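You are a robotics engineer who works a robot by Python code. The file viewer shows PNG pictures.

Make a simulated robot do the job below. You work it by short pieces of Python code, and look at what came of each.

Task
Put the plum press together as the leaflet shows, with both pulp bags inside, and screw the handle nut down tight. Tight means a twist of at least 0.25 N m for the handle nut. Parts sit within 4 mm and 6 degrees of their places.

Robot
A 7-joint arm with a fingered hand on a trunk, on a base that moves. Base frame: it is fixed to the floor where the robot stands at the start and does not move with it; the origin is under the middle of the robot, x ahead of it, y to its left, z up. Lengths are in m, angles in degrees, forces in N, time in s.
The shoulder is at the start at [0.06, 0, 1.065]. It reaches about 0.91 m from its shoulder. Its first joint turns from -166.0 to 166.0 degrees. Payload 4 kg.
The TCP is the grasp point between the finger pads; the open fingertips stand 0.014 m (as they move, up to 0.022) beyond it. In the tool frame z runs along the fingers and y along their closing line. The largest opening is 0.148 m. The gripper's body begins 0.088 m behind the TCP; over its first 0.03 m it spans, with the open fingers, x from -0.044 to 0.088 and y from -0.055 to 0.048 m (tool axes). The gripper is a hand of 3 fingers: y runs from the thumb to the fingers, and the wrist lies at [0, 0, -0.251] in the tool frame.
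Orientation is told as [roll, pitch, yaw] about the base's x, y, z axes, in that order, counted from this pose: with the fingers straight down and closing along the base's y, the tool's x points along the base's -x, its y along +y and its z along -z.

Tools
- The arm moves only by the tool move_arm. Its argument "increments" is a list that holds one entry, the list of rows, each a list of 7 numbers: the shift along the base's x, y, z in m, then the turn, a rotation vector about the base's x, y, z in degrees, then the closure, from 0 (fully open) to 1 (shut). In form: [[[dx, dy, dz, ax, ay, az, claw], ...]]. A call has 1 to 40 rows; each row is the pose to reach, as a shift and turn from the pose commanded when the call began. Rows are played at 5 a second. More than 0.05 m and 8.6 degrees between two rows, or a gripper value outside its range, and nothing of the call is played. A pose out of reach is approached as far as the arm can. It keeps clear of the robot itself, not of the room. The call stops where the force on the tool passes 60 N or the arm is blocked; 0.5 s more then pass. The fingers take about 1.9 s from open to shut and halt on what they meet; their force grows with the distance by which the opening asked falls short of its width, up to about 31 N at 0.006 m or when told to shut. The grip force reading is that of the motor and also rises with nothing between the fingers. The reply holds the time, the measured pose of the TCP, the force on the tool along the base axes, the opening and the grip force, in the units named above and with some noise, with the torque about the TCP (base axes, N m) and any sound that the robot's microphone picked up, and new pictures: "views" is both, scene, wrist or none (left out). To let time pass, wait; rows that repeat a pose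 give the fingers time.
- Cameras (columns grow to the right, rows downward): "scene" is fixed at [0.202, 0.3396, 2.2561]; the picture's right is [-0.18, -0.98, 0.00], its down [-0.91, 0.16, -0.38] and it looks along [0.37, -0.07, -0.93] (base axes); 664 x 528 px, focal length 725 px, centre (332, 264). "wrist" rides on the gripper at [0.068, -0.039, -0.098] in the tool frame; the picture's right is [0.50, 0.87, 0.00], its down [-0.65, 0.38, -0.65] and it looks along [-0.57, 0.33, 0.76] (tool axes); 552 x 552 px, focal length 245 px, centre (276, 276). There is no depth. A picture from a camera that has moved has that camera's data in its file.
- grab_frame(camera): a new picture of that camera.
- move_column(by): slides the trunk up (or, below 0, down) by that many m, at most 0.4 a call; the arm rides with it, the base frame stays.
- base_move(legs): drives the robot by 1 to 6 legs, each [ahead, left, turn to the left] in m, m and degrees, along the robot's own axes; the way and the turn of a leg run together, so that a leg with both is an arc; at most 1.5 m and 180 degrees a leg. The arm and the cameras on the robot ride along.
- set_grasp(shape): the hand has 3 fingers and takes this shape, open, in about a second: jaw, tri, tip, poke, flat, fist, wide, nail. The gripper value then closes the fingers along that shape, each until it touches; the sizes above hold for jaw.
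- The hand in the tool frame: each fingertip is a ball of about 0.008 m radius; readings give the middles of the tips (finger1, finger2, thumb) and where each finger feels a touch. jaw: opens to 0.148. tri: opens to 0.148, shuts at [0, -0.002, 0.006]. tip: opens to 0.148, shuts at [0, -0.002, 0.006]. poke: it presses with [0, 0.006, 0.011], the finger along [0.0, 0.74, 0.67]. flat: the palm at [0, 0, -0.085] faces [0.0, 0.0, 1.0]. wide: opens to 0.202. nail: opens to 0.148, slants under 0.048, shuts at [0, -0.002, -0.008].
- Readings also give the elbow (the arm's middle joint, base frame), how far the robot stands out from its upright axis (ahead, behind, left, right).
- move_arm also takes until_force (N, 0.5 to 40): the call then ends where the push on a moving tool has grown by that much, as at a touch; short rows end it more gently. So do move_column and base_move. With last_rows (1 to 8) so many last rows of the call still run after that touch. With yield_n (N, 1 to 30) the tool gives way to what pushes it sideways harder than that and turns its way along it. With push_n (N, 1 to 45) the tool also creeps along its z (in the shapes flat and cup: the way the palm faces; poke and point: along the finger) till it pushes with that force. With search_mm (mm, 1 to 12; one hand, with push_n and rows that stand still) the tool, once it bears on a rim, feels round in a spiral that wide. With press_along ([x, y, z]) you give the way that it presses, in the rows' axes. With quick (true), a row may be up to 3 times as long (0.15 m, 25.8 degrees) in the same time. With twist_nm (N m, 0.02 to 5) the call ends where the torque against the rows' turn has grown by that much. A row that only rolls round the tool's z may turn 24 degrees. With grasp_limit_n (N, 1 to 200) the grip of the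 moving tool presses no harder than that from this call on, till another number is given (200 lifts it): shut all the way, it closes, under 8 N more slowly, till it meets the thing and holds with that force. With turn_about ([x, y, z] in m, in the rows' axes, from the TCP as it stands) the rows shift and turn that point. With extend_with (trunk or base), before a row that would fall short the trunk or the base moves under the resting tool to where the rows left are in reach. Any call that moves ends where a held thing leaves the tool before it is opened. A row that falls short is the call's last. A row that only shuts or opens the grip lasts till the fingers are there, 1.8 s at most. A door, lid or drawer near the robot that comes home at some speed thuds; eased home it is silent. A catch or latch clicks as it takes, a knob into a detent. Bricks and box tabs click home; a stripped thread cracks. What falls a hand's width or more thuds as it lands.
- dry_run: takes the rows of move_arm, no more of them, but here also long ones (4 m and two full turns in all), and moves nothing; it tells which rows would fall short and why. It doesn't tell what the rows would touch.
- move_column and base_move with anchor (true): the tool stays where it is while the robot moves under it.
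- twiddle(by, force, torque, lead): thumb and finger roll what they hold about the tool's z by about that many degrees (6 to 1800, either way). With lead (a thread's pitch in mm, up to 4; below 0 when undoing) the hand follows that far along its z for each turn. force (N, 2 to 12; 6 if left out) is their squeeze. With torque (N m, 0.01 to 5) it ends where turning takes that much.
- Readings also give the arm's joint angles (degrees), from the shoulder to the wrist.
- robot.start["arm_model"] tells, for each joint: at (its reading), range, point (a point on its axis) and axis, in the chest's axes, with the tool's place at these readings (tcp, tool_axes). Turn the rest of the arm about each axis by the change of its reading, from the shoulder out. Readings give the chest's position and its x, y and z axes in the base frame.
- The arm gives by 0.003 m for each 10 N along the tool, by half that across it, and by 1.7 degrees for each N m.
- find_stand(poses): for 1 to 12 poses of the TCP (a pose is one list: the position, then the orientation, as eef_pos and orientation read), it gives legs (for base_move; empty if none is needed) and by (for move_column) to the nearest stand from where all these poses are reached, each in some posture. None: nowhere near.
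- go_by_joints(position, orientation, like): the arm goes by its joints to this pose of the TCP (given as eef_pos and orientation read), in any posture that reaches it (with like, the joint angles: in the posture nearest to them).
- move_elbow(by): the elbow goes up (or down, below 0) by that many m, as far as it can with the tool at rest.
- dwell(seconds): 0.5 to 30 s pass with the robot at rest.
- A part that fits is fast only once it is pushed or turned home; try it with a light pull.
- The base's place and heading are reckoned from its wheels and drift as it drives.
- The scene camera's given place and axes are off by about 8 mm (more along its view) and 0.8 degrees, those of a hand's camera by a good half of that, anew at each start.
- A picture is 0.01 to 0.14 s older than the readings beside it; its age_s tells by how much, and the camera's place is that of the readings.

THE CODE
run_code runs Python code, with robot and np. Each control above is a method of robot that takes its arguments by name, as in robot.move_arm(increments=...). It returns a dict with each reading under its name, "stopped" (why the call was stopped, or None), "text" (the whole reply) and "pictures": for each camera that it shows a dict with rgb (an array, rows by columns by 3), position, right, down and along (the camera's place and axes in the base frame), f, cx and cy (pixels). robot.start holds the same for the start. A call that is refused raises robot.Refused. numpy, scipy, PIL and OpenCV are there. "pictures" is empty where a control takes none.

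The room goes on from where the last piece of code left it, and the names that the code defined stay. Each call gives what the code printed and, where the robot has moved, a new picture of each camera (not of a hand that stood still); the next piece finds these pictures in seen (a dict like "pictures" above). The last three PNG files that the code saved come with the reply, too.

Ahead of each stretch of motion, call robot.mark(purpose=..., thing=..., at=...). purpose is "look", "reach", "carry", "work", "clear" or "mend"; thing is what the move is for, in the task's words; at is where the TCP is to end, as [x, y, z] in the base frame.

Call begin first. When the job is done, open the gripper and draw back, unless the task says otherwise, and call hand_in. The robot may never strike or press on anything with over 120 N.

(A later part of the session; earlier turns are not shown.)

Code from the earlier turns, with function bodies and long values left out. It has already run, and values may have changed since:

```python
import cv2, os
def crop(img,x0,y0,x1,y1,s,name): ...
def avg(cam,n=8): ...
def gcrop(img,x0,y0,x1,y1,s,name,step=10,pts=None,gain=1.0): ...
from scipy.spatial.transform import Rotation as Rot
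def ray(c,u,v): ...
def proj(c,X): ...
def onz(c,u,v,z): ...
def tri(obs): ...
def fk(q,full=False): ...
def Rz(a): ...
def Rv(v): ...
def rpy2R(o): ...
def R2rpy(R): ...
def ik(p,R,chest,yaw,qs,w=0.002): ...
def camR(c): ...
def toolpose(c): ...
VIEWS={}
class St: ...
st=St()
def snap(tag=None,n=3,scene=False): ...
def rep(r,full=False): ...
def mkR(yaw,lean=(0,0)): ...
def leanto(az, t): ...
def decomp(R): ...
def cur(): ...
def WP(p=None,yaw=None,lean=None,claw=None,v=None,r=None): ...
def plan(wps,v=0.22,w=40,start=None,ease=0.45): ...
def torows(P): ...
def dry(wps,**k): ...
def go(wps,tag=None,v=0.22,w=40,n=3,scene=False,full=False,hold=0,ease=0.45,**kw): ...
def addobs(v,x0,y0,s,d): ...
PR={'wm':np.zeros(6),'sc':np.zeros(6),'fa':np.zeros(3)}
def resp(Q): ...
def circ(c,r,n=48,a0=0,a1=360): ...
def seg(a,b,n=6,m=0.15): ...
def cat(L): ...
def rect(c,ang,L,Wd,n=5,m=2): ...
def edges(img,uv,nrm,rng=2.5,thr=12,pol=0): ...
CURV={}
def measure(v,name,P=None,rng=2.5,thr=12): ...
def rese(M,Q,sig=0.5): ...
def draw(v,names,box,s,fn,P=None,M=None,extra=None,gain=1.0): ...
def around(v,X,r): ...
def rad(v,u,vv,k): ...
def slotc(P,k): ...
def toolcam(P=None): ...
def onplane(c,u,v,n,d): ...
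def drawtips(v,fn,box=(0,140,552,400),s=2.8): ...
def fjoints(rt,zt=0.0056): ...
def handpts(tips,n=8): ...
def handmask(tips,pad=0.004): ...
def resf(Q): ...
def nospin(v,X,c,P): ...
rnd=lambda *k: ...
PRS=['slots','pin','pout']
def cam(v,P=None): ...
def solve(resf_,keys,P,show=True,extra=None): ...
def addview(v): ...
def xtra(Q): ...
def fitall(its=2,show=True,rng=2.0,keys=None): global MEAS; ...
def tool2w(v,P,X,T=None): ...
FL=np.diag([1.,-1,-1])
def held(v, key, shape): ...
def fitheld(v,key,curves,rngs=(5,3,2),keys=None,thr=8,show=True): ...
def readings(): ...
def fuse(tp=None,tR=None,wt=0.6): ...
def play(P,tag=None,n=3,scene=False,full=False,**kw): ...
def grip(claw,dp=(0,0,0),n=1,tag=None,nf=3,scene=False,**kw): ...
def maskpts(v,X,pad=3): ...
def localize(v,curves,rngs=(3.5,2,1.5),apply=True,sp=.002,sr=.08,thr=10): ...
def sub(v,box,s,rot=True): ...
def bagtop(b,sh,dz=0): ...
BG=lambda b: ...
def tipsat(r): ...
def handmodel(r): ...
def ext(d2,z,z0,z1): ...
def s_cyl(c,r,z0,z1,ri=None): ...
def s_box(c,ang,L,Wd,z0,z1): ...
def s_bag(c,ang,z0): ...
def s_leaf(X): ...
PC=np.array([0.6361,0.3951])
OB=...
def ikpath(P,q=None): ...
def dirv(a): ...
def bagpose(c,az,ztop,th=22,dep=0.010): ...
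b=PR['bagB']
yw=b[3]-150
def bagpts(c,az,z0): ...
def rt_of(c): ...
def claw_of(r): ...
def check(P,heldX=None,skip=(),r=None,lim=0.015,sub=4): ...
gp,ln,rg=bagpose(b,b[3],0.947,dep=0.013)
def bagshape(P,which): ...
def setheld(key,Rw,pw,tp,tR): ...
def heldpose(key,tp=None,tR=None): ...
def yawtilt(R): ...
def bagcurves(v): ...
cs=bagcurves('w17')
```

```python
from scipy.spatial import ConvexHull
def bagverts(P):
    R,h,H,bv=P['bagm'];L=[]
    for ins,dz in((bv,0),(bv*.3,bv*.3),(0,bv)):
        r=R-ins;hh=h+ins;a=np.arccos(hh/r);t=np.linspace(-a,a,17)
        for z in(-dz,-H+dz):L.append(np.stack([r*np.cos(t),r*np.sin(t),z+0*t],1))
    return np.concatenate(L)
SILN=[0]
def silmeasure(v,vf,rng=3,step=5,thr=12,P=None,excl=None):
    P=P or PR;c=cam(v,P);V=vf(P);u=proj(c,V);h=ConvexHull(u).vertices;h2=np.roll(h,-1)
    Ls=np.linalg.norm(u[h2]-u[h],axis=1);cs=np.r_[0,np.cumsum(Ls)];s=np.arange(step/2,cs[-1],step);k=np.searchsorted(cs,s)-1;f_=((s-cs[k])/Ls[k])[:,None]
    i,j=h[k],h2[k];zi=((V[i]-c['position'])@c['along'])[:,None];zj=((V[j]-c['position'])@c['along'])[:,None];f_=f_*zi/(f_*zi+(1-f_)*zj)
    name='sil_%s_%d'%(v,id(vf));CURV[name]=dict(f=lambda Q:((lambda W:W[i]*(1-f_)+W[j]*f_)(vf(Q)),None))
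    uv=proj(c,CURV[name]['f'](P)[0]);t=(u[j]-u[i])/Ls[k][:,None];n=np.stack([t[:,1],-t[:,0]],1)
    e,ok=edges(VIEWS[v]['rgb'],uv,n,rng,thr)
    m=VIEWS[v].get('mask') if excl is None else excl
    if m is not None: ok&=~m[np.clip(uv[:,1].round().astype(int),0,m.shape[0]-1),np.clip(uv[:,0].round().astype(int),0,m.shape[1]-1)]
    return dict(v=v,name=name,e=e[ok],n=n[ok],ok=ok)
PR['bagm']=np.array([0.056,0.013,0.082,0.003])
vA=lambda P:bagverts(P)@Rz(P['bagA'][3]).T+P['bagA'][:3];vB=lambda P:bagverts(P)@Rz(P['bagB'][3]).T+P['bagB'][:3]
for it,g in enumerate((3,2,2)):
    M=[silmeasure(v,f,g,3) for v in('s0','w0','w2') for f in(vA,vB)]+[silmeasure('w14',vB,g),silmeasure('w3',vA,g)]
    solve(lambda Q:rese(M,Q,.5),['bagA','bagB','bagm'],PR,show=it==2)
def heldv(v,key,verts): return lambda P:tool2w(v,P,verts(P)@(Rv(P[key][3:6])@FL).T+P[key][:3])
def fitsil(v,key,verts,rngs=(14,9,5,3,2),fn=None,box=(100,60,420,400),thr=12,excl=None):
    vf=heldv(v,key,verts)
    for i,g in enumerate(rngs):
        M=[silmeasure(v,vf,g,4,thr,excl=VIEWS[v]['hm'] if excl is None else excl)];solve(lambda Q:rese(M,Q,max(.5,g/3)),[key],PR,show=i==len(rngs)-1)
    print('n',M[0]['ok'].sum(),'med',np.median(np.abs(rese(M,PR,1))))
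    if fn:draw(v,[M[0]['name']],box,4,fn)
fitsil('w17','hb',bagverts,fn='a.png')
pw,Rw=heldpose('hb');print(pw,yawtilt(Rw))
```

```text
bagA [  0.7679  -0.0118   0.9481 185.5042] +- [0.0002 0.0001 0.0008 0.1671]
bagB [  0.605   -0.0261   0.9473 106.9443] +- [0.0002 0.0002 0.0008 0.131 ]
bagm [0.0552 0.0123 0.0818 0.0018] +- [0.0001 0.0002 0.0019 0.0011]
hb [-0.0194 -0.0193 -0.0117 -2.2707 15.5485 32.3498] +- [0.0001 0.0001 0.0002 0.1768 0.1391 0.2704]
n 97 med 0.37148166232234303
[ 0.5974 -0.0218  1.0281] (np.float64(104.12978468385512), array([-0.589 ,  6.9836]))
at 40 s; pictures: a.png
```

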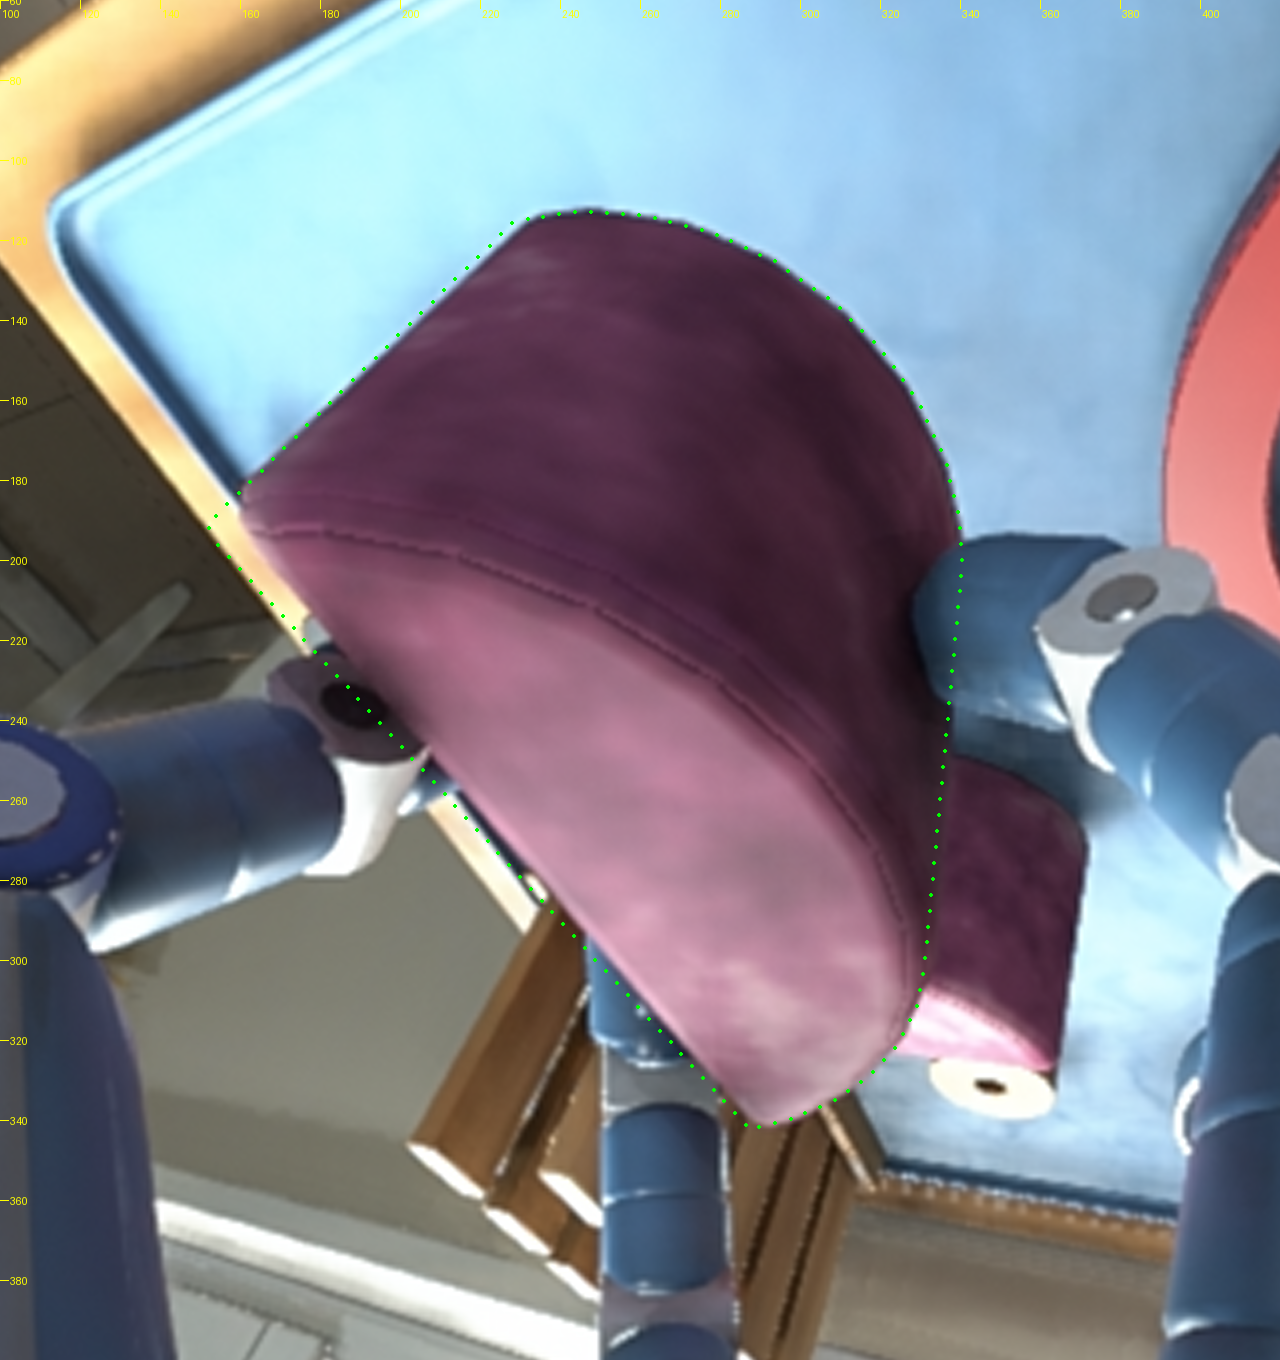

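```python
def pinkview(v):
    w=dict(VIEWS[v]);a=w['rgb'].astype(float);s=(np.minimum(a[...,0],a[...,2])-a[...,1])/(a.mean(2)+25)
    s=np.clip((s+0.02)/0.10,0,1)*200;w['rgb']=np.repeat(s[...,None],3,2);VIEWS[v+'p']=w
    if 'd_'+v in PR:PR['d_'+v+'p']=PR['d_'+v]
    return v+'p'
def bagverts(P):
    R,h,H,bv=P['bagm'];L=[]
    for ins,dz in((bv,0),(bv*.3,bv*.3),(0,bv)):
        r=R-ins;hh=h+ins;a=np.arccos((hh+.002)/r);t=np.linspace(-a,a,17);y=r*np.sin(a)-.001
        for z in(-dz,-H+dz):L+=[np.stack([r*np.cos(t),r*np.sin(t),z+0*t],1),[[hh,y,z],[hh,-y,z]]]
    return np.concatenate(L)
PR['bagm'][3]=0.003
for it,g in enumerate((2,2)):
    M=[silmeasure(v,f,g,3) for v in('s0','w0','w2') for f in(vA,vB)]+[silmeasure('w14',vB,g),silmeasure('w3',vA,g)]
    solve(lambda Q:rese(M,Q,.5),['bagA','bagB','bagm'],PR,show=it==1)
def fitbag(v,fn='a.png',rngs=(8,5,3,2),excl=None):
    vp=pinkview(v);ex=np.zeros((552,552),bool) if excl is None else excl
    T=VIEWS[v]['tips'];k=int(np.argmax([t@(Rv(PR['hb'][3:])@FL)[:,0] for t in T]))
    m=np.zeros((552,552),np.uint8);u=proj(toolcam(),T[k]);cv2.circle(m,(int(u[0]),int(u[1])),32,1,-1)
    fitsil(vp,'hb',bagverts,rngs,excl=ex|(m>0),thr=15)
    vf=heldv(v,'hb',bagverts);M=silmeasure(v,vf);draw(v,[M['name']],(100,60,440,400),4,fn)
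    pw,Rw=heldpose('hb');print('top centre',pw,'yaw,tilt',yawtilt(Rw),'bottom',pw-Rw[:,2]*PR['bagm'][2])
fitbag('w17')
```

```text
bagA [  0.7684  -0.0118   0.9488 185.4864] +- [0.0002 0.0001 0.0008 0.1617]
bagB [  0.6048  -0.0266   0.9484 106.9839] +- [0.0002 0.0002 0.0007 0.1286]
bagm [0.0557 0.0126 0.0835 0.0035] +- [0.0001 0.0002 0.0017 0.001 ]
hb [-0.0182 -0.0198 -0.0127 -2.8956 13.7992 33.3952] +- [0.0001 0.0001 0.0002 0.1317 0.1323 0.1543]
n 115 med 0.22476791950489927
top centre [ 0.596  -0.0211  1.0287] yaw,tilt (np.float64(103.25534995797494), array([-2.1025,  8.1233])) bottom [ 0.5991 -0.0329  0.9461]
at 40 s; pictures: a.png
```

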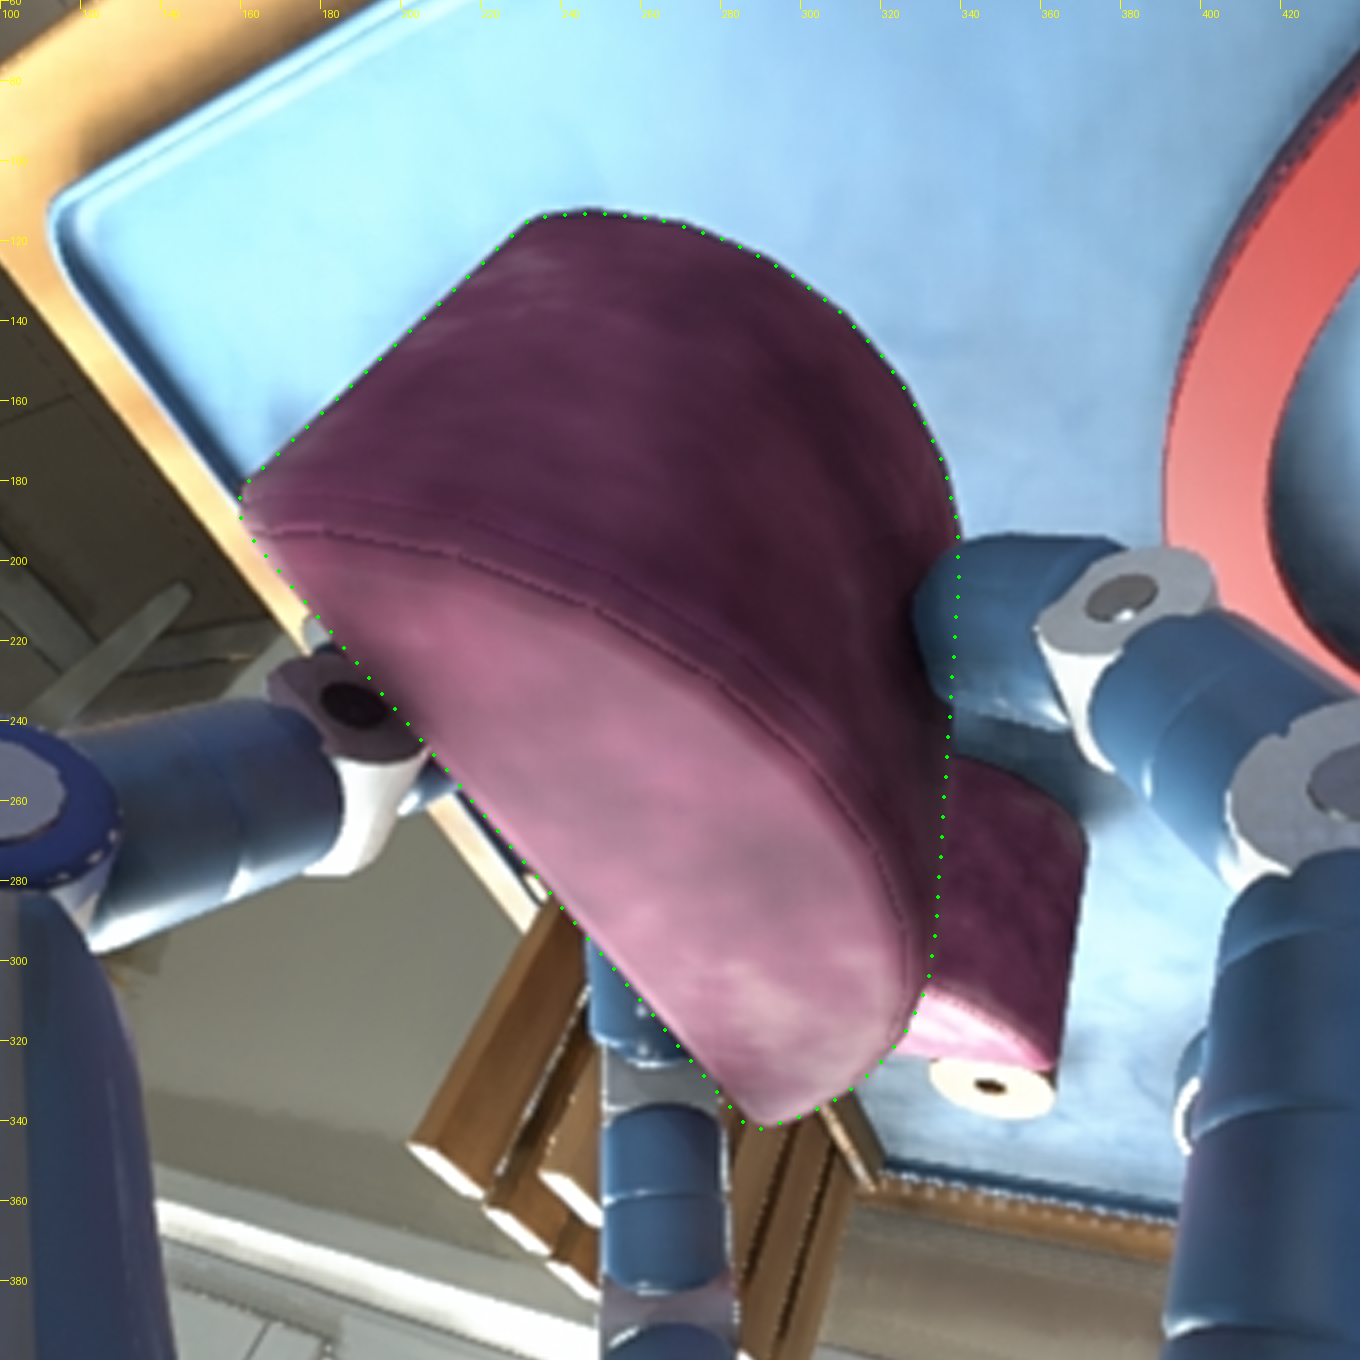

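```python
def toolfor(key,Rw,ptw,ptl,yawref):
    R=Rw@(Rv(PR[key][3:])@FL).T;p=ptw-Rw@ptl-R@PR[key][:3]
    y,l=decomp(R);y+=360*np.round((yawref-y)/360);return p,y,l
def heldpts(key,V): return V@(Rv(PR[key][3:])@FL).T+PR[key][:3]
def bagdense():
    return bagpts([0,0],0,-0.083)
def bagtarget(az,tilt,zlow,yawref,de=0.0003):
    Rw=Rv([*leanto(az,tilt),0])@Rz(az)
    return toolfor('hb',Rw,np.r_[PC,zlow]+dirv(az)*(0.0555+de),np.array([0.0555,0,-0.083]),yawref)
del OB['bagB'];OB['hub']=s_cyl(PC,.0102,.91,.929)
fp,fy,fl=bagtarget(10.2,5.5,0.913,-140);print(fp,fy,fl,np.linalg.norm(fl))
HX=heldpts('hb',bagdense());e=dirv(10.2)
wps=[WP(st.p+[0.005,0.08,0.02],r=0.05,yaw=-60),WP(fp+e*.04+dirv(-80)*.13+[0,0,.045],fy+15,fl*.9,r=.06),WP(fp+e*.035+[0,0,.035],fy,fl,r=.02,v=.15),WP(fp+e*.002+[0,0,.024],v=.08)]
P=dry(wps);check(P,HX,r=0.033);check(plan([WP(fp)],start=P[-1]),HX,r=0.033)
```

```text
[0.6659 0.3935 0.9804] -136.18011417868385 [-4.6129 18.8283] 19.385140150541
19 every row is in reach
fingertips at the last pose, as now bent (base frame): [[0.704, 0.407, 0.984], [0.657, 0.373, 1.006], [0.646, 0.417, 1.007]]
clear: {'spindle/th': (9.7, 18.0), 'spindle/held': (9.9, 18.0), 'slotring/held': (11.0, 18.0), 'hub/held': (13.3, 18.0)} rows 19
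clear: {'spindle/th': (8.8, 1.0), 'spindle/held': (7.9, 1.0), 'slotring/held': (1.7, 0.0), 'hub/held': (3.7, 1.0)} rows 2
at 40 s; pictures: scene, wrist
```

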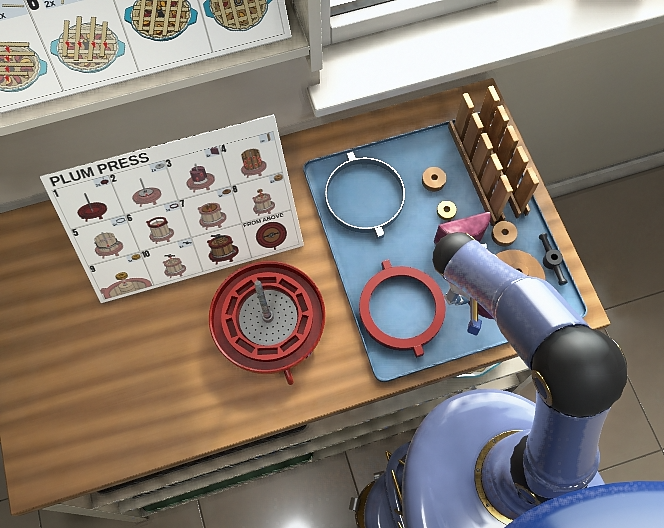

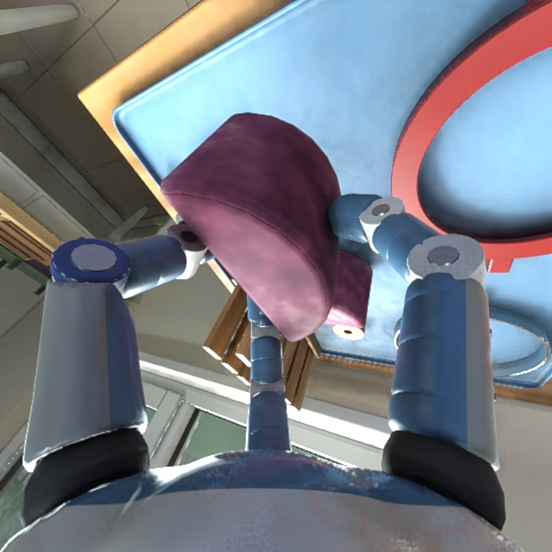

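```python
wps[-1]=WP(fp+e*.008+[0,0,.03],v=.08)
go(wps,'w18',n=4,scene=True);print(st.last['fingertips'])
fitbag('w18')
maskpts('w18',heldv('w18','hb',bagverts)(PR),4);localize('w18',PRS)
draw('w18',PRS,(0,0,552,470),2.6,'b.png')
```

```text
{'clock': 43.9, 'stopped': None, 'wrist_force': [0.3, 0.4, -2.7], 'torque': [-0.05, -0.02, -0.02], 'opening': 0.0534, 'grip_force': 14.1, 'joint angles': [-37.6, 61.0, -16.2, 40.0, 21.1, 98.5, 80.2]}
  | touch: [[0.0342, 0.0137, 0.0077], [-0.0168, 0.01, 0.0024], [0.006, -0.0378, -0.0164]]
  | joints allow a turn about the tool's z of: [100.0, -270.0]
at [   0.6739    0.395     1.0105 -136.2098   -4.6047   18.8451    1.    ] err mm [0.1 0.  0. ] deg [-0.03  0.01  0.02]
[[0.037, 0.0174, 0.007], [-0.0215, 0.0065, 0.0031], [-0.0004, -0.031, 0.0038]]
hb [-0.017  -0.0198 -0.0141 -4.0224 11.758  30.5822] +- [0.0001 0.0001 0.0002 0.1505 0.1339 0.1759]
n 133 med 0.5338356703695497
top centre [0.6538 0.3989 1.0319] yaw,tilt (np.float64(13.18021486791266), array([6.7179, 2.5551])) bottom [0.644  0.3952 0.949 ]
d_w18 [-0.0006  0.0008 -0.0004  0.007  -0.0032  0.0057] +- [0.0001 0.0001 0.0003 0.0781 0.0748 0.0639]
{'slots': (58, 0.41), 'pin': (15, 0.23), 'pout': (23, 0.21)}
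at 44 s; pictures: scene, wrist, a.png, b.png
```

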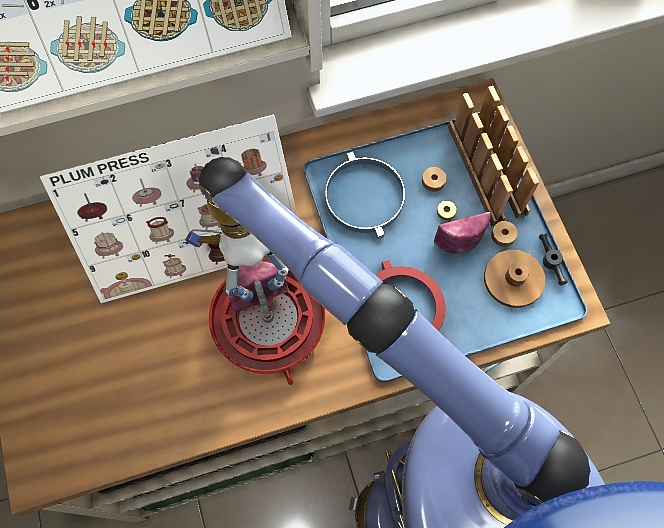

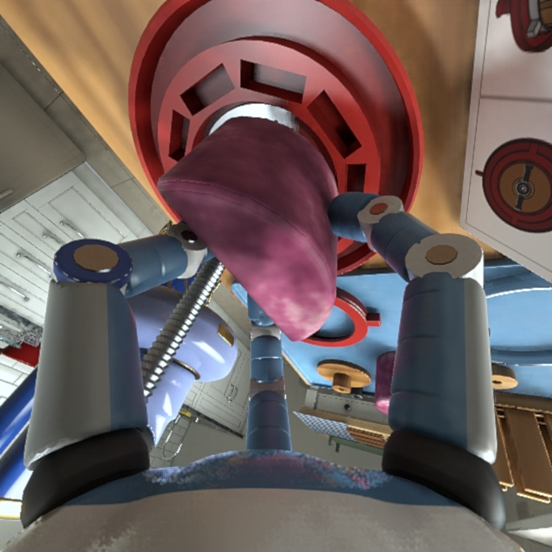

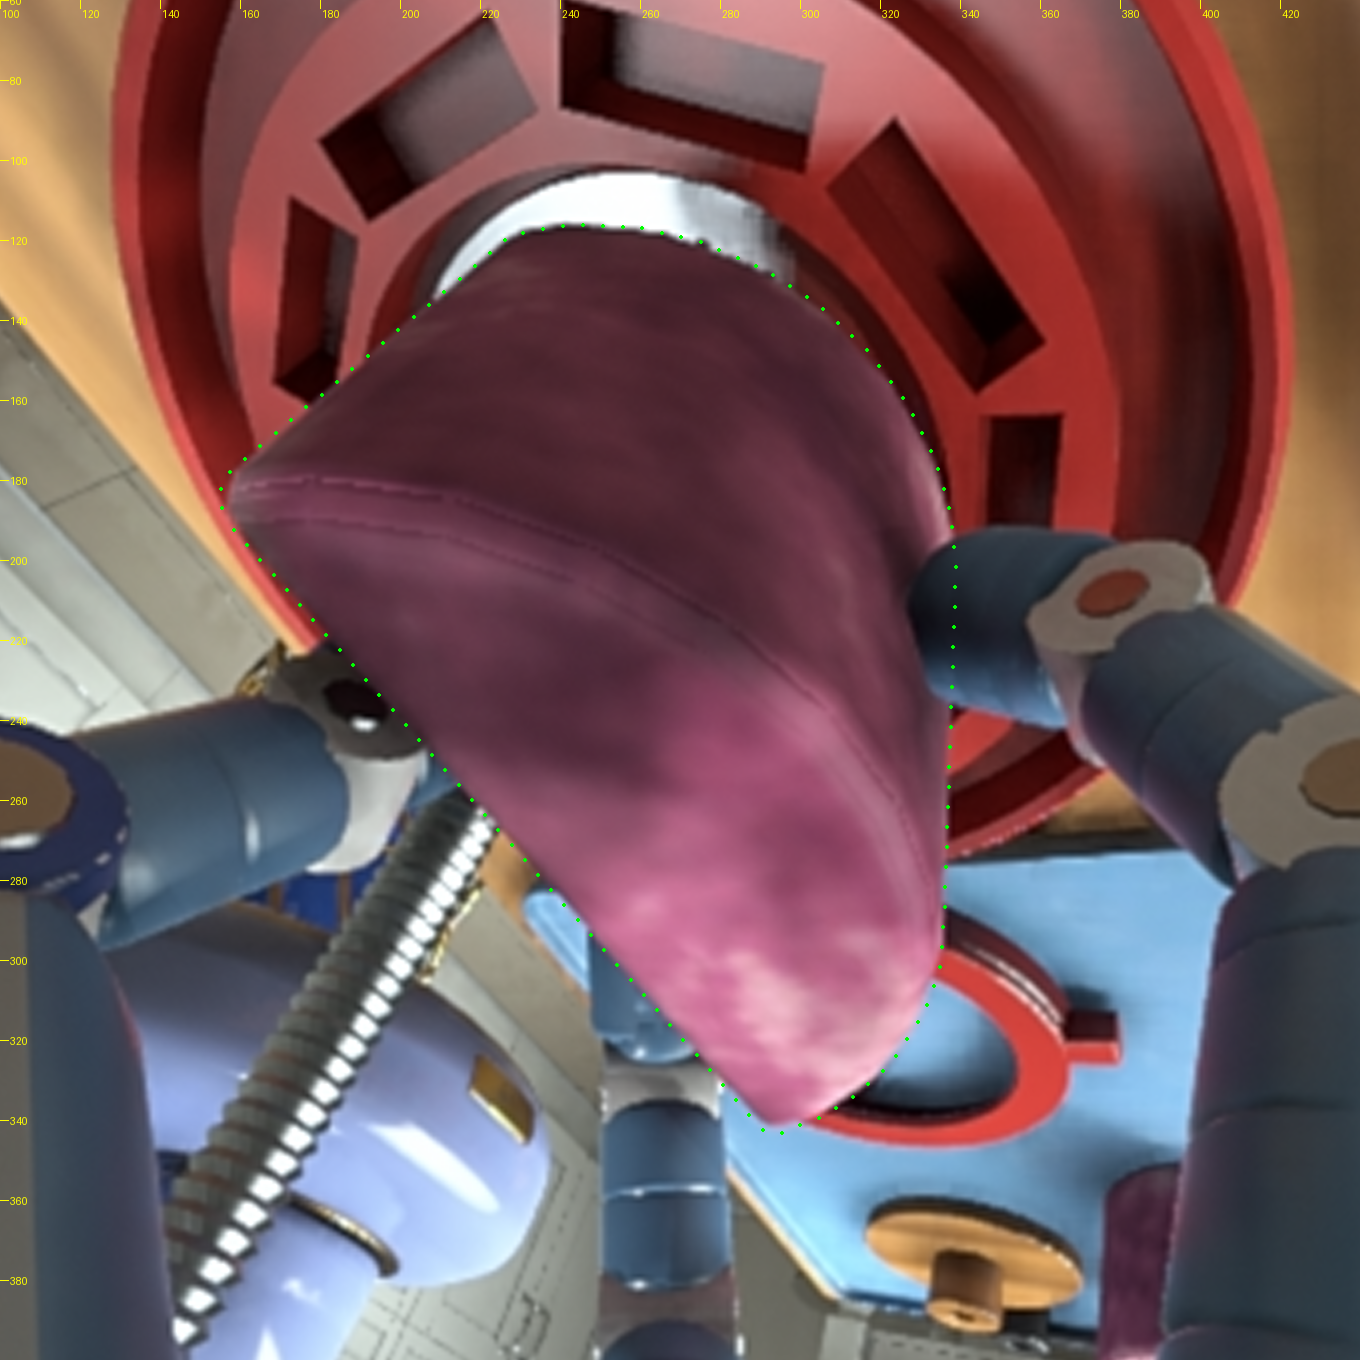

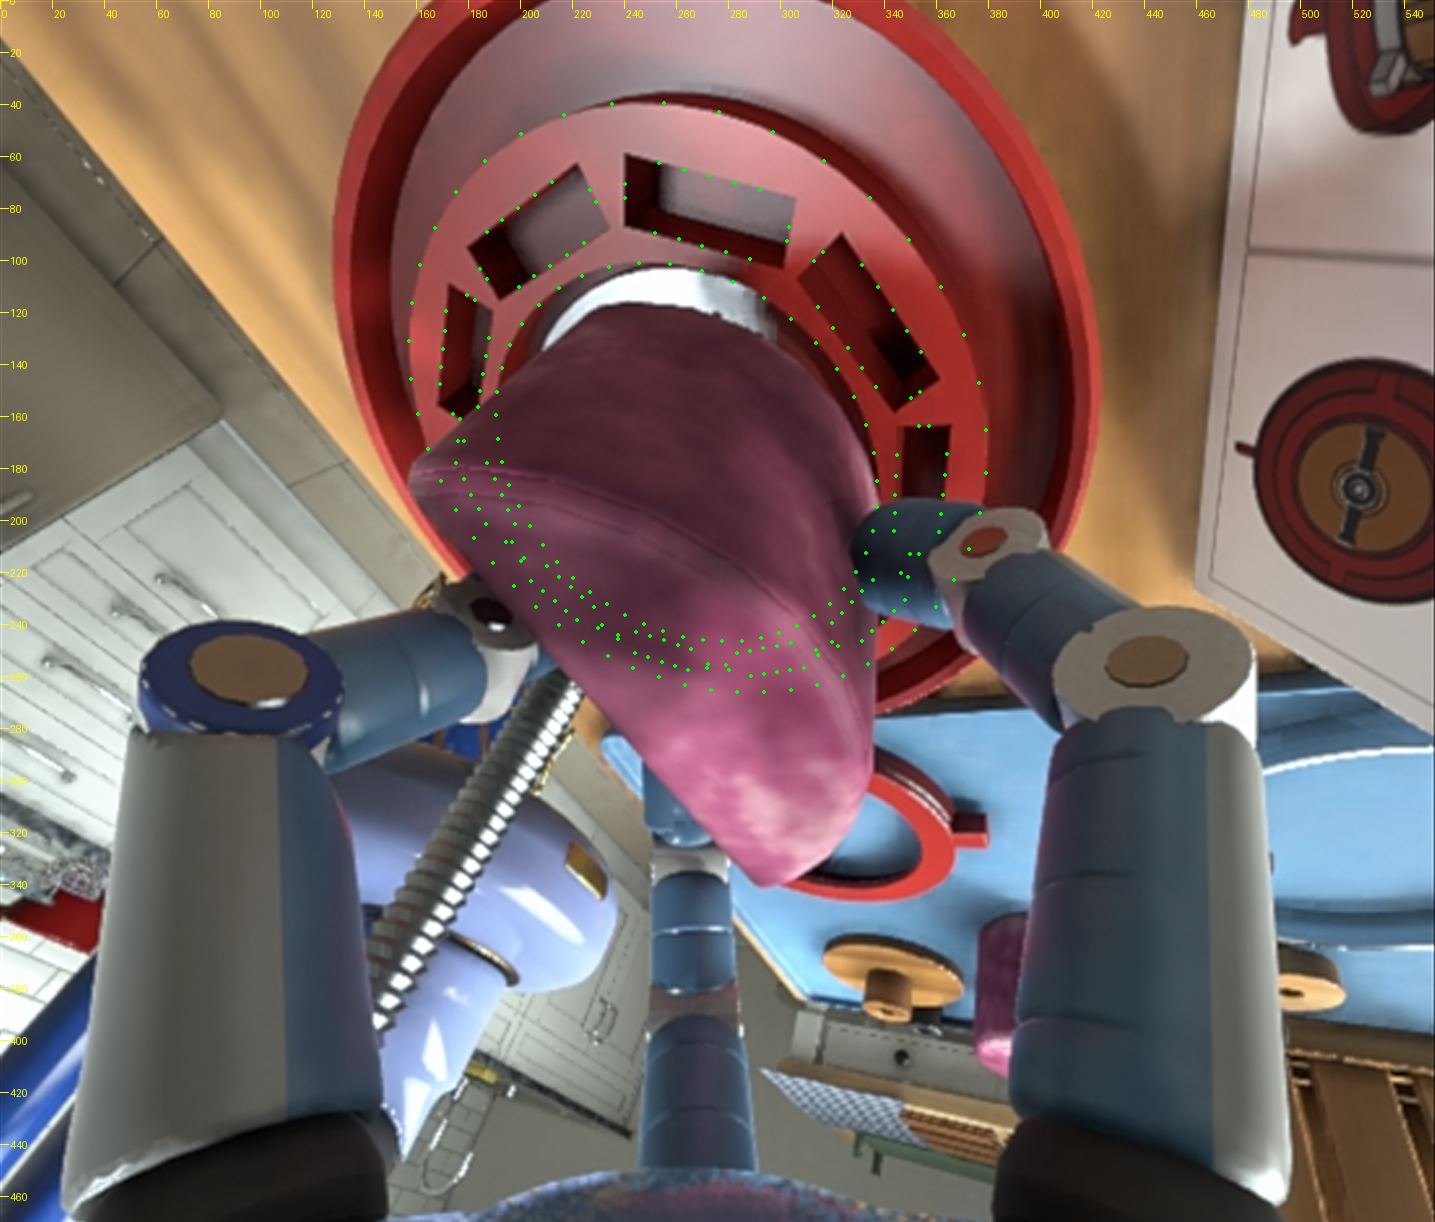

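```python
fp,fy,fl=bagtarget(10.2,6.5,0.913,-140,de=-0.0002);print(fp,fy,fl,np.linalg.norm(fl))
HX=heldpts('hb',bagdense())
wps=[WP(fp+[0,0,.019],fy,fl,v=.025,r=0.002),WP(fp+[0,0,.004],v=.018,r=0),WP(fp+[0,0,-.004],v=.008)]
P=plan(wps,ease=.2);check(P,HX,r=0.031)
r=play(P,'w19',until_force=3.5);print(st.last['fingertips'])
fitbag('w19')
```

```text
[0.6655 0.3921 0.9804] -139.14244701322545 [-2.5684 18.5946] 18.77111710884289
clear: {'spindle/th': (7.9, 3.0), 'spindle/held': (7.5, 3.0), 'slotring/held': (3.0, 5.25), 'hub/held': (3.3, 4.5)} rows 13
{'clock': 46.9, 'stopped': "stopped in row 12: the force on the tool changed by as much as was asked; the commanded pose now lies on the row's line, as far along as the tool got", 'wrist_force': [0.2, 0.0, -1.2], 'torque': [-0.03, -0.06, -0.02], 'opening': 0.0529, 'grip_force': 13.7, 'joint angles': [-39.7, 58.6, -18.8, 50.9, 24.0, 90.0, 79.4]}
  | touch: [[0.0326, 0.0138, 0.0078], [-0.0177, 0.0077, 0.0023], [0.0052, -0.0284, 0.002]]
  | joints allow a turn about the tool's z of: [100.0, -270.0]
  | stopped in row 12: the force on the tool changed by as much as was asked; the commanded pose now lies on the row's line, as far along as the tool got
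at [   0.6665    0.3928    0.9805 -139.1201   -2.6939   18.6781    1.    ] err mm [0.9 0.7 4.1] deg [ 0.02 -0.13  0.08]
[[0.037, 0.0174, 0.007], [-0.0221, 0.0064, 0.0032], [-0.0001, -0.0319, 0.004]]
hb [-0.0165 -0.0209 -0.0152 -4.3587 10.9319 31.1752] +- [0.0001 0.0001 0.0002 0.1519 0.1271 0.1562]
n 137 med 0.3836956967262387
top centre [0.6465 0.3987 1.003 ] yaw,tilt (np.float64(9.704354420739572), array([7.0557, 1.9747])) bottom [0.6362 0.3958 0.9201]
at 47 s; pictures: scene, wrist, a.png
```

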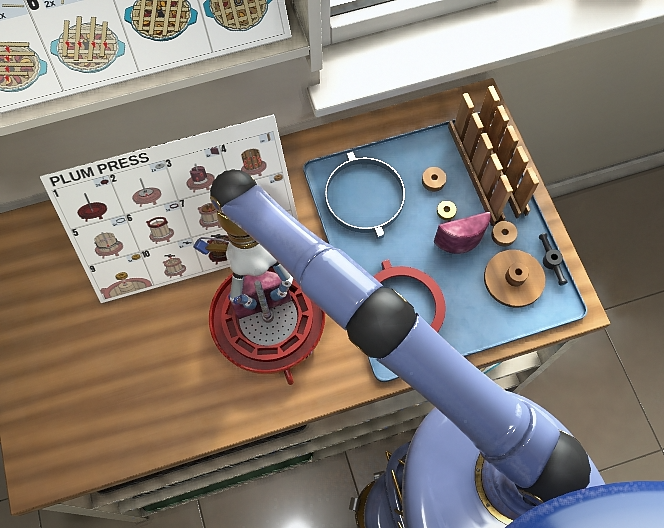

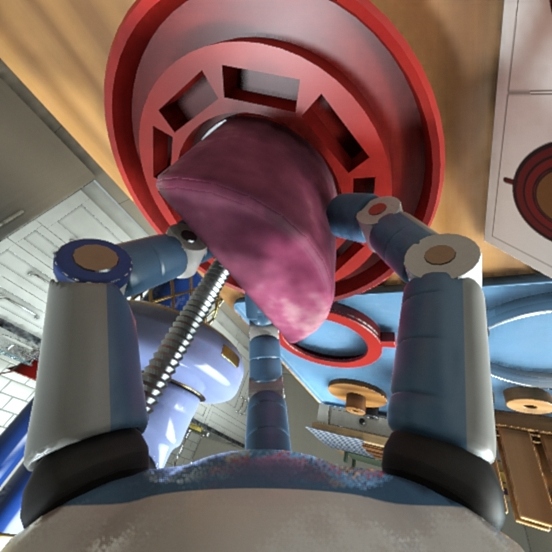

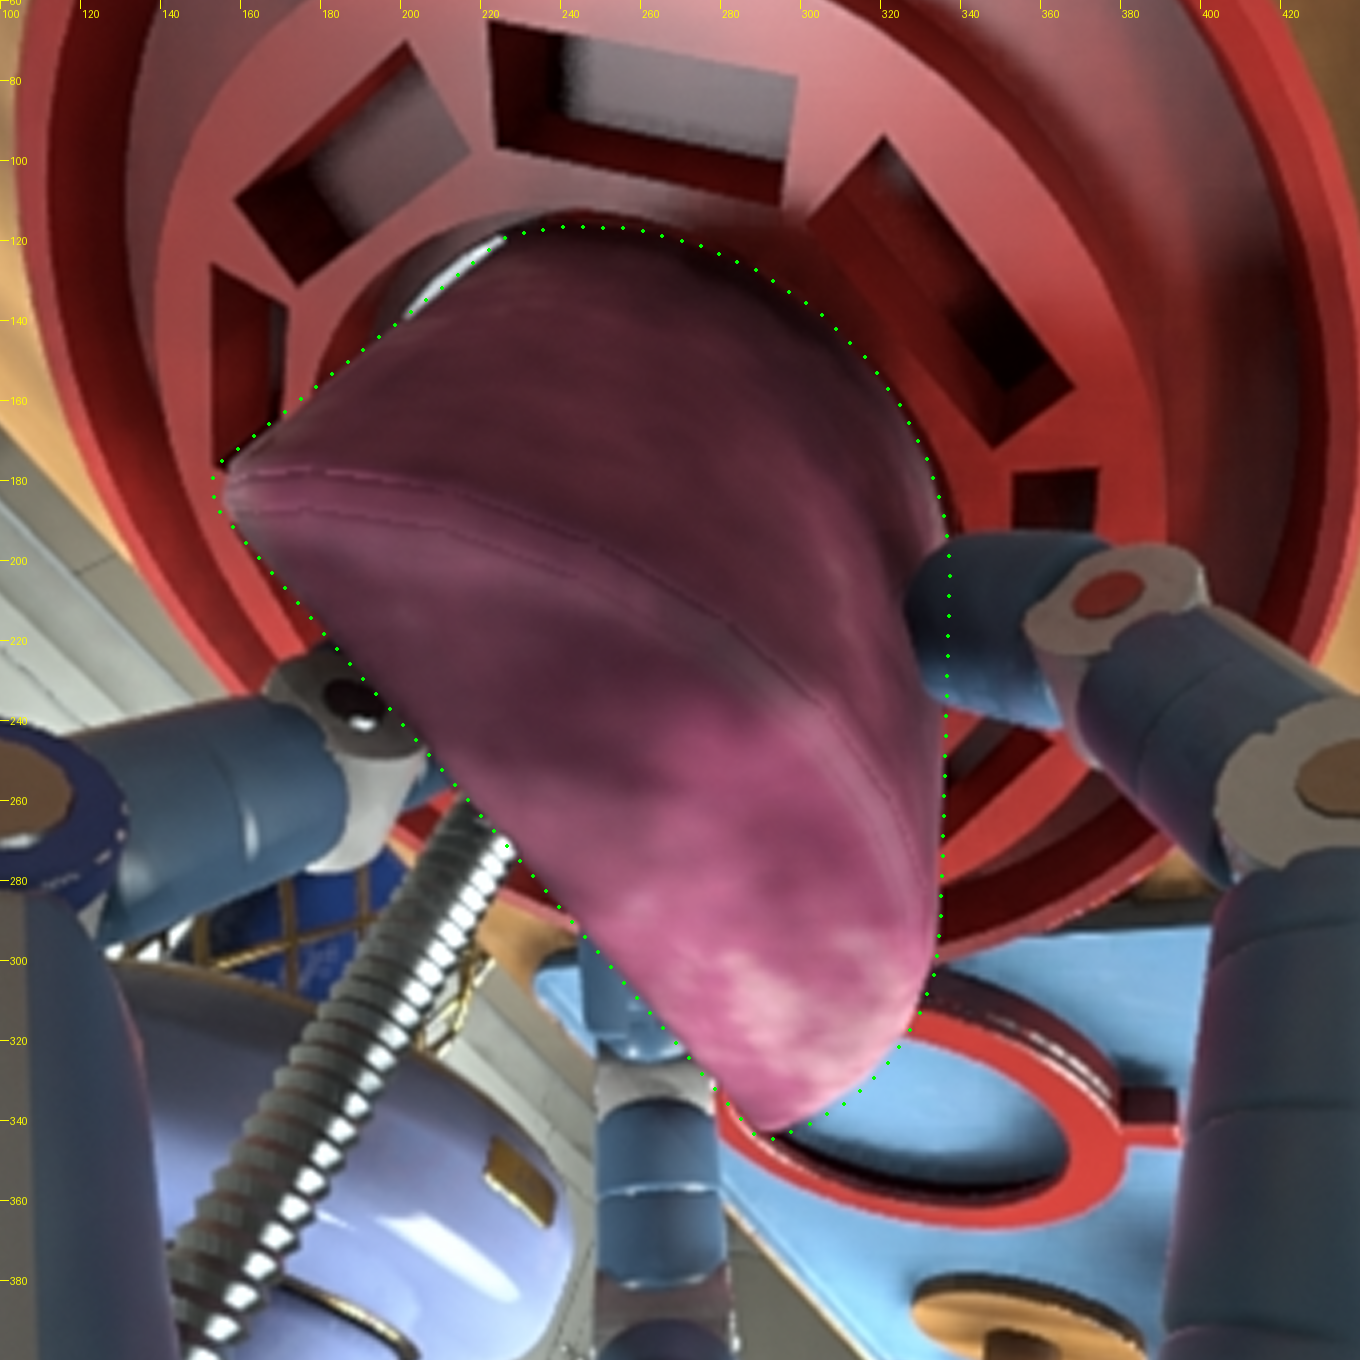

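```python
robot.mark(purpose='clear',thing='pulp bag',at=(st.p+[0.02,0,0.06]).tolist())
rows=[[0,0,0,0,0,0,c] for c in np.linspace(0.62,claw_of(0.059),6)]
tp,tR=st.p.copy(),st.R.copy();r=robot.move_arm(increments=[rows]);st.claw=rows[-1][6];rep(r);print(r['fingertips']);snap('w20',4,True);fuse(tp,tR)
setheld('hb',Rz(10.2),np.r_[PC,0.996],st.p,st.R)
maskpts('w20',heldv('w20','hb',bagverts)(PR),6);localize('w20',PRS);fitbag('w20')
```

```text
{'clock': 49.2, 'stopped': None, 'wrist_force': [0.4, 0.0, 0.0], 'torque': [-0.03, 0.02, 0.0], 'opening': 0.0996, 'grip_force': 0.1, 'joint angles': [-39.6, 58.6, -18.7, 51.1, 24.1, 90.0, 79.3]}
  | mean force: [-0.52, -0.35, -0.08]
  | joints allow a turn about the tool's z of: [100.0, -270.0]
[[0.0513, 0.0293, 0.0064], [-0.0501, 0.0287, 0.0066], [0.0, -0.059, 0.006]]
d_w20 [-0.0008 -0.0006  0.0003  0.0131  0.0088  0.0174] +- [0.0001 0.0001 0.0001 0.0736 0.0716 0.06  ]
{'slots': (65, 0.42), 'pin': (6, 0.45), 'pout': (25, 0.18)}
hb [-0.0226 -0.0237 -0.0073 -6.5819 17.6344 29.7064] +- [0.0001 0.0001 0.0002 0.1515 0.146  0.215 ]
n 153 med 0.4083336976847717
top centre [0.637  0.3957 0.9979] yaw,tilt (np.float64(11.093157193967123), array([0.2177, 0.8727])) bottom [0.6366 0.3945 0.9143]
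at 49 s; pictures: scene, wrist, a.png
```

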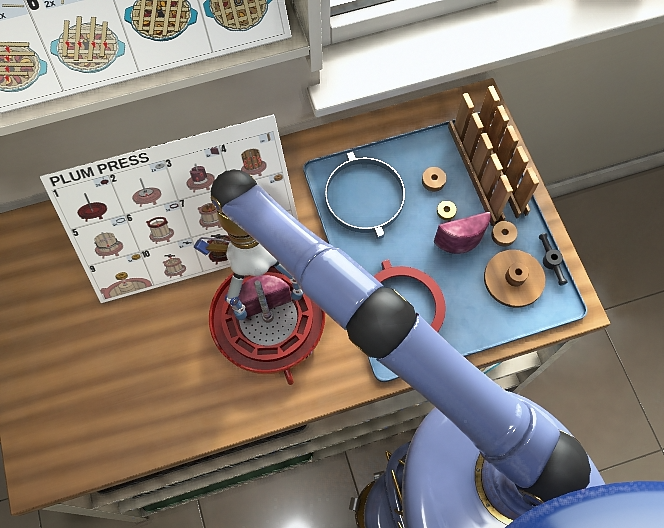

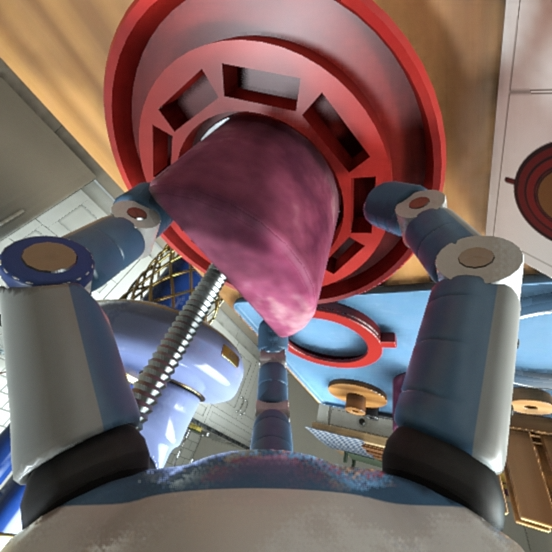

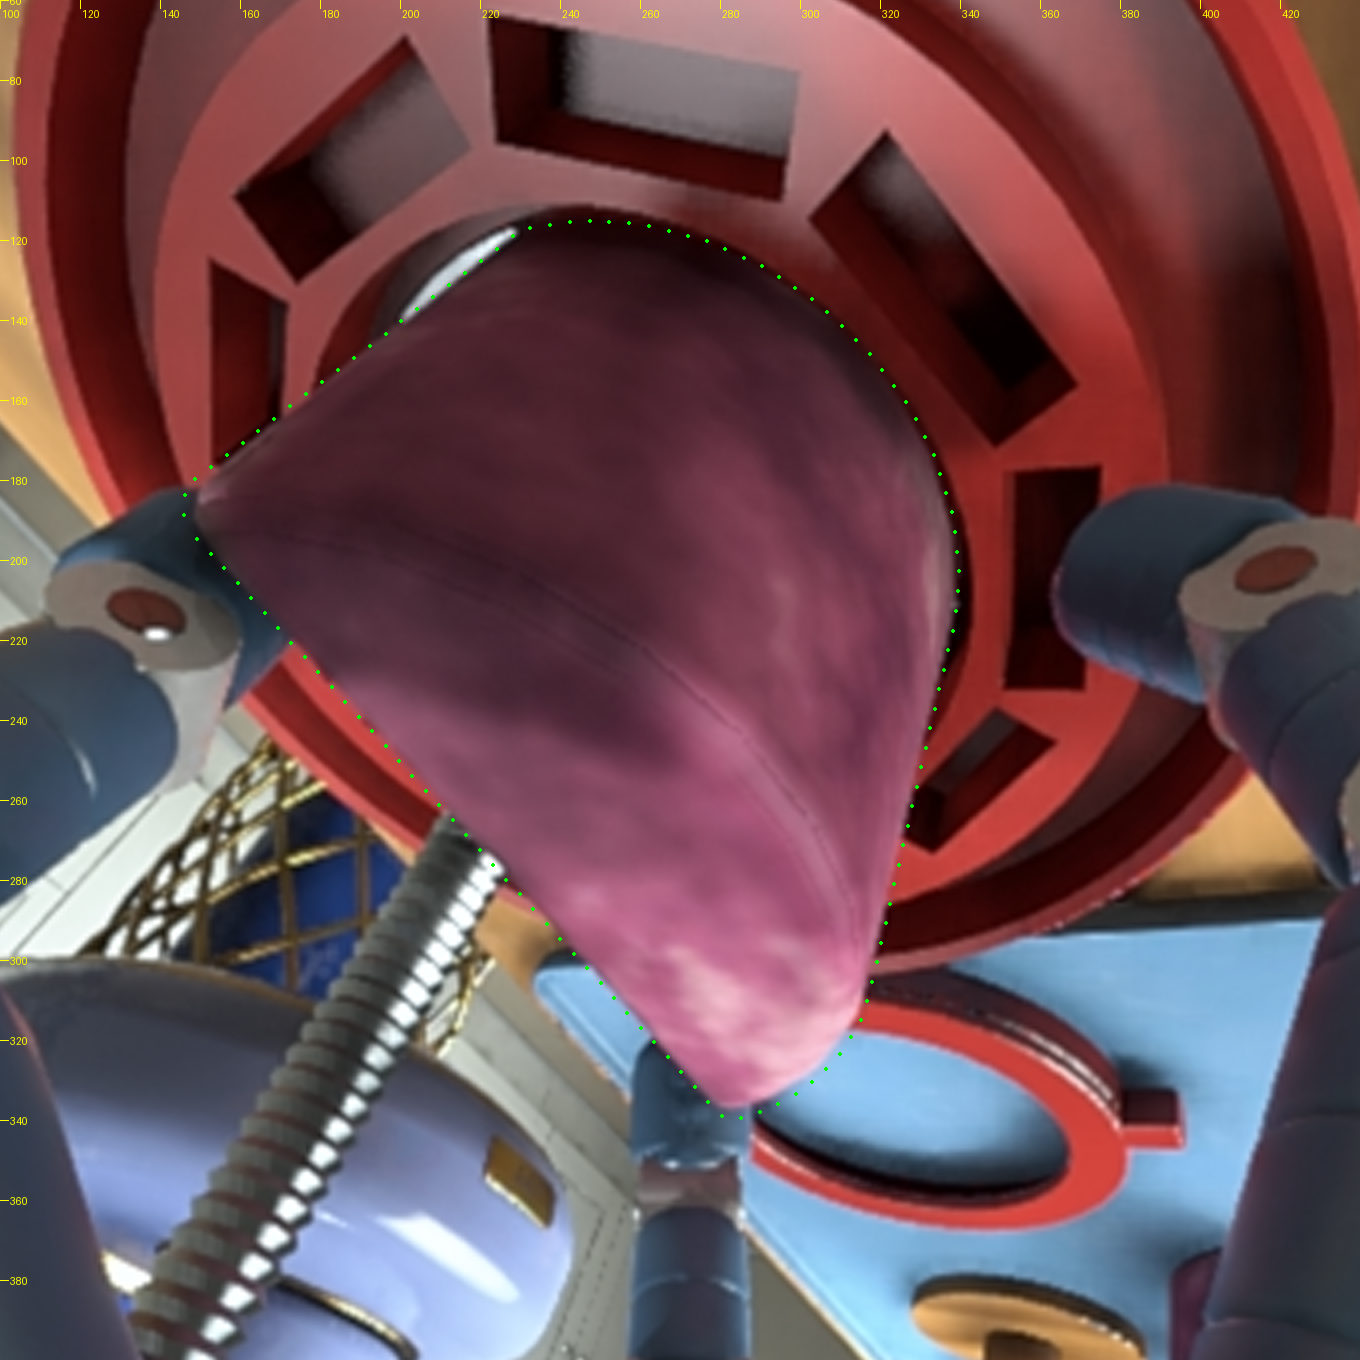

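```python
OB['bagF']=s_bag(PC,10.5,0.914)
b=PR['bagA'];gp,ln,rg=bagpose(b,b[3],0.948,dep=0.013);yw=b[3]+90-360;print(gp,ln,rg,yw)
p=st.p;e=dirv(10.2)
wps=[WP(p+[0,0,.04],v=.1,r=.012),WP(p+e*.04+[0,0,.075],r=.02),WP([0.73,0.27,1.07],-122,(-2,10),r=.06),WP(gp+[0,0.03,0.075],yw,ln,claw_of(rg+0.016),r=.02),WP(gp+[0,0,0.05],v=.12)]
P=dry(wps);best=check(P);ikpath(P)
```

```text
[ 0.741  -0.0144  0.933 ] [  2.1034 -21.8992] 0.03954627389817806 -84.51356178208255
16 every row is in reach
fingertips at the last pose, as now bent (base frame): [[0.766, 0.039, 0.988], [0.775, -0.062, 0.988], [0.689, -0.02, 0.955]]
clear: {'spindle/palm': (8.4, 0.0), 'bagF/f2': (4.0, 0.0)} rows 16
q min [-40.  18. -20.  34.   9.  20. -28.   0.   0.] 
q max [  6.2  59.5  -7.  119.6  24.1 103.3  80.9   0.    0. ]
at 49 s; pictures: scene, wrist
```

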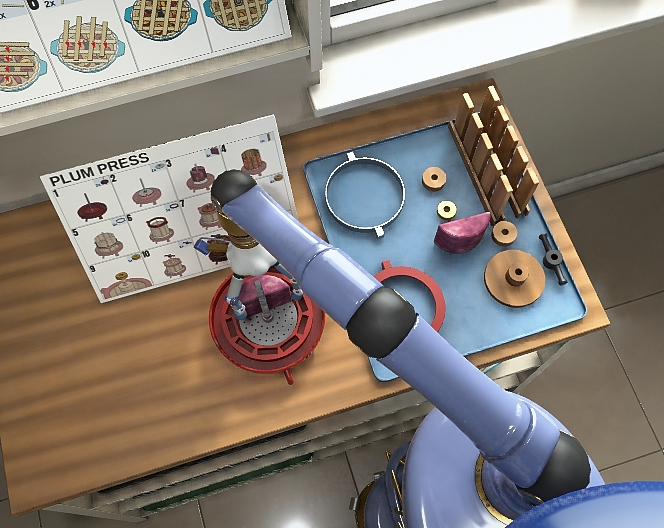

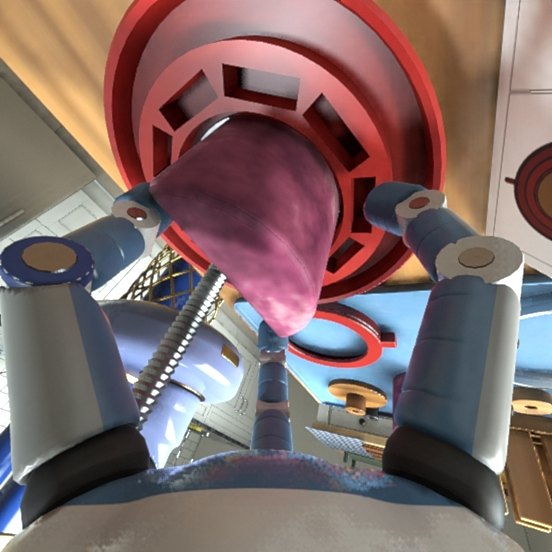

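```python
robot.mark(purpose='reach',thing='second pulp bag',at=gp.tolist())
play(P,'w21',n=4,scene=True)
localize('w21',BG('bagA')+rnd('blockA','blockB','washer'))
draw('w21',BG('bagA')+rnd('blockA','blockB','washer'),(0,0,552,470),2.6,'a.png')
```

```text
{'clock': 53.4, 'stopped': None, 'wrist_force': [-0.7, 0.7, -0.3], 'torque': [-0.01, -0.03, -0.04], 'opening': 0.0953, 'grip_force': 0.0, 'joint angles': [5.9, 20.4, -7.7, 119.3, 20.3, 19.8, -29.0]}
  | joints allow a turn about the tool's z of: [240.0, -220.0]
at [  0.7413  -0.0145   0.9827 -84.502    2.1218 -21.9087   0.3575] err mm [ 0.3 -0.1 -0.3] deg [ 0.01  0.02 -0.01]
d_w21 [-0.0007 -0.0012  0.0004 -0.0026  0.0111  0.0244] +- [0.0002 0.0002 0.0003 0.0718 0.0728 0.0674]
{'bagA_arc': (7, 0.75), 'bagA_ch': (1, 1.88), 'bagA_barc': (18, 0.27), 'blockA_o': (15, 0.19), 'blockA_i': (12, 0.35), 'blockB_o': (13, 0.17), 'washer_o': (18, 0.29), 'washer_i': (9, 0.22)}
at 53 s; pictures: scene, wrist, a.png
```

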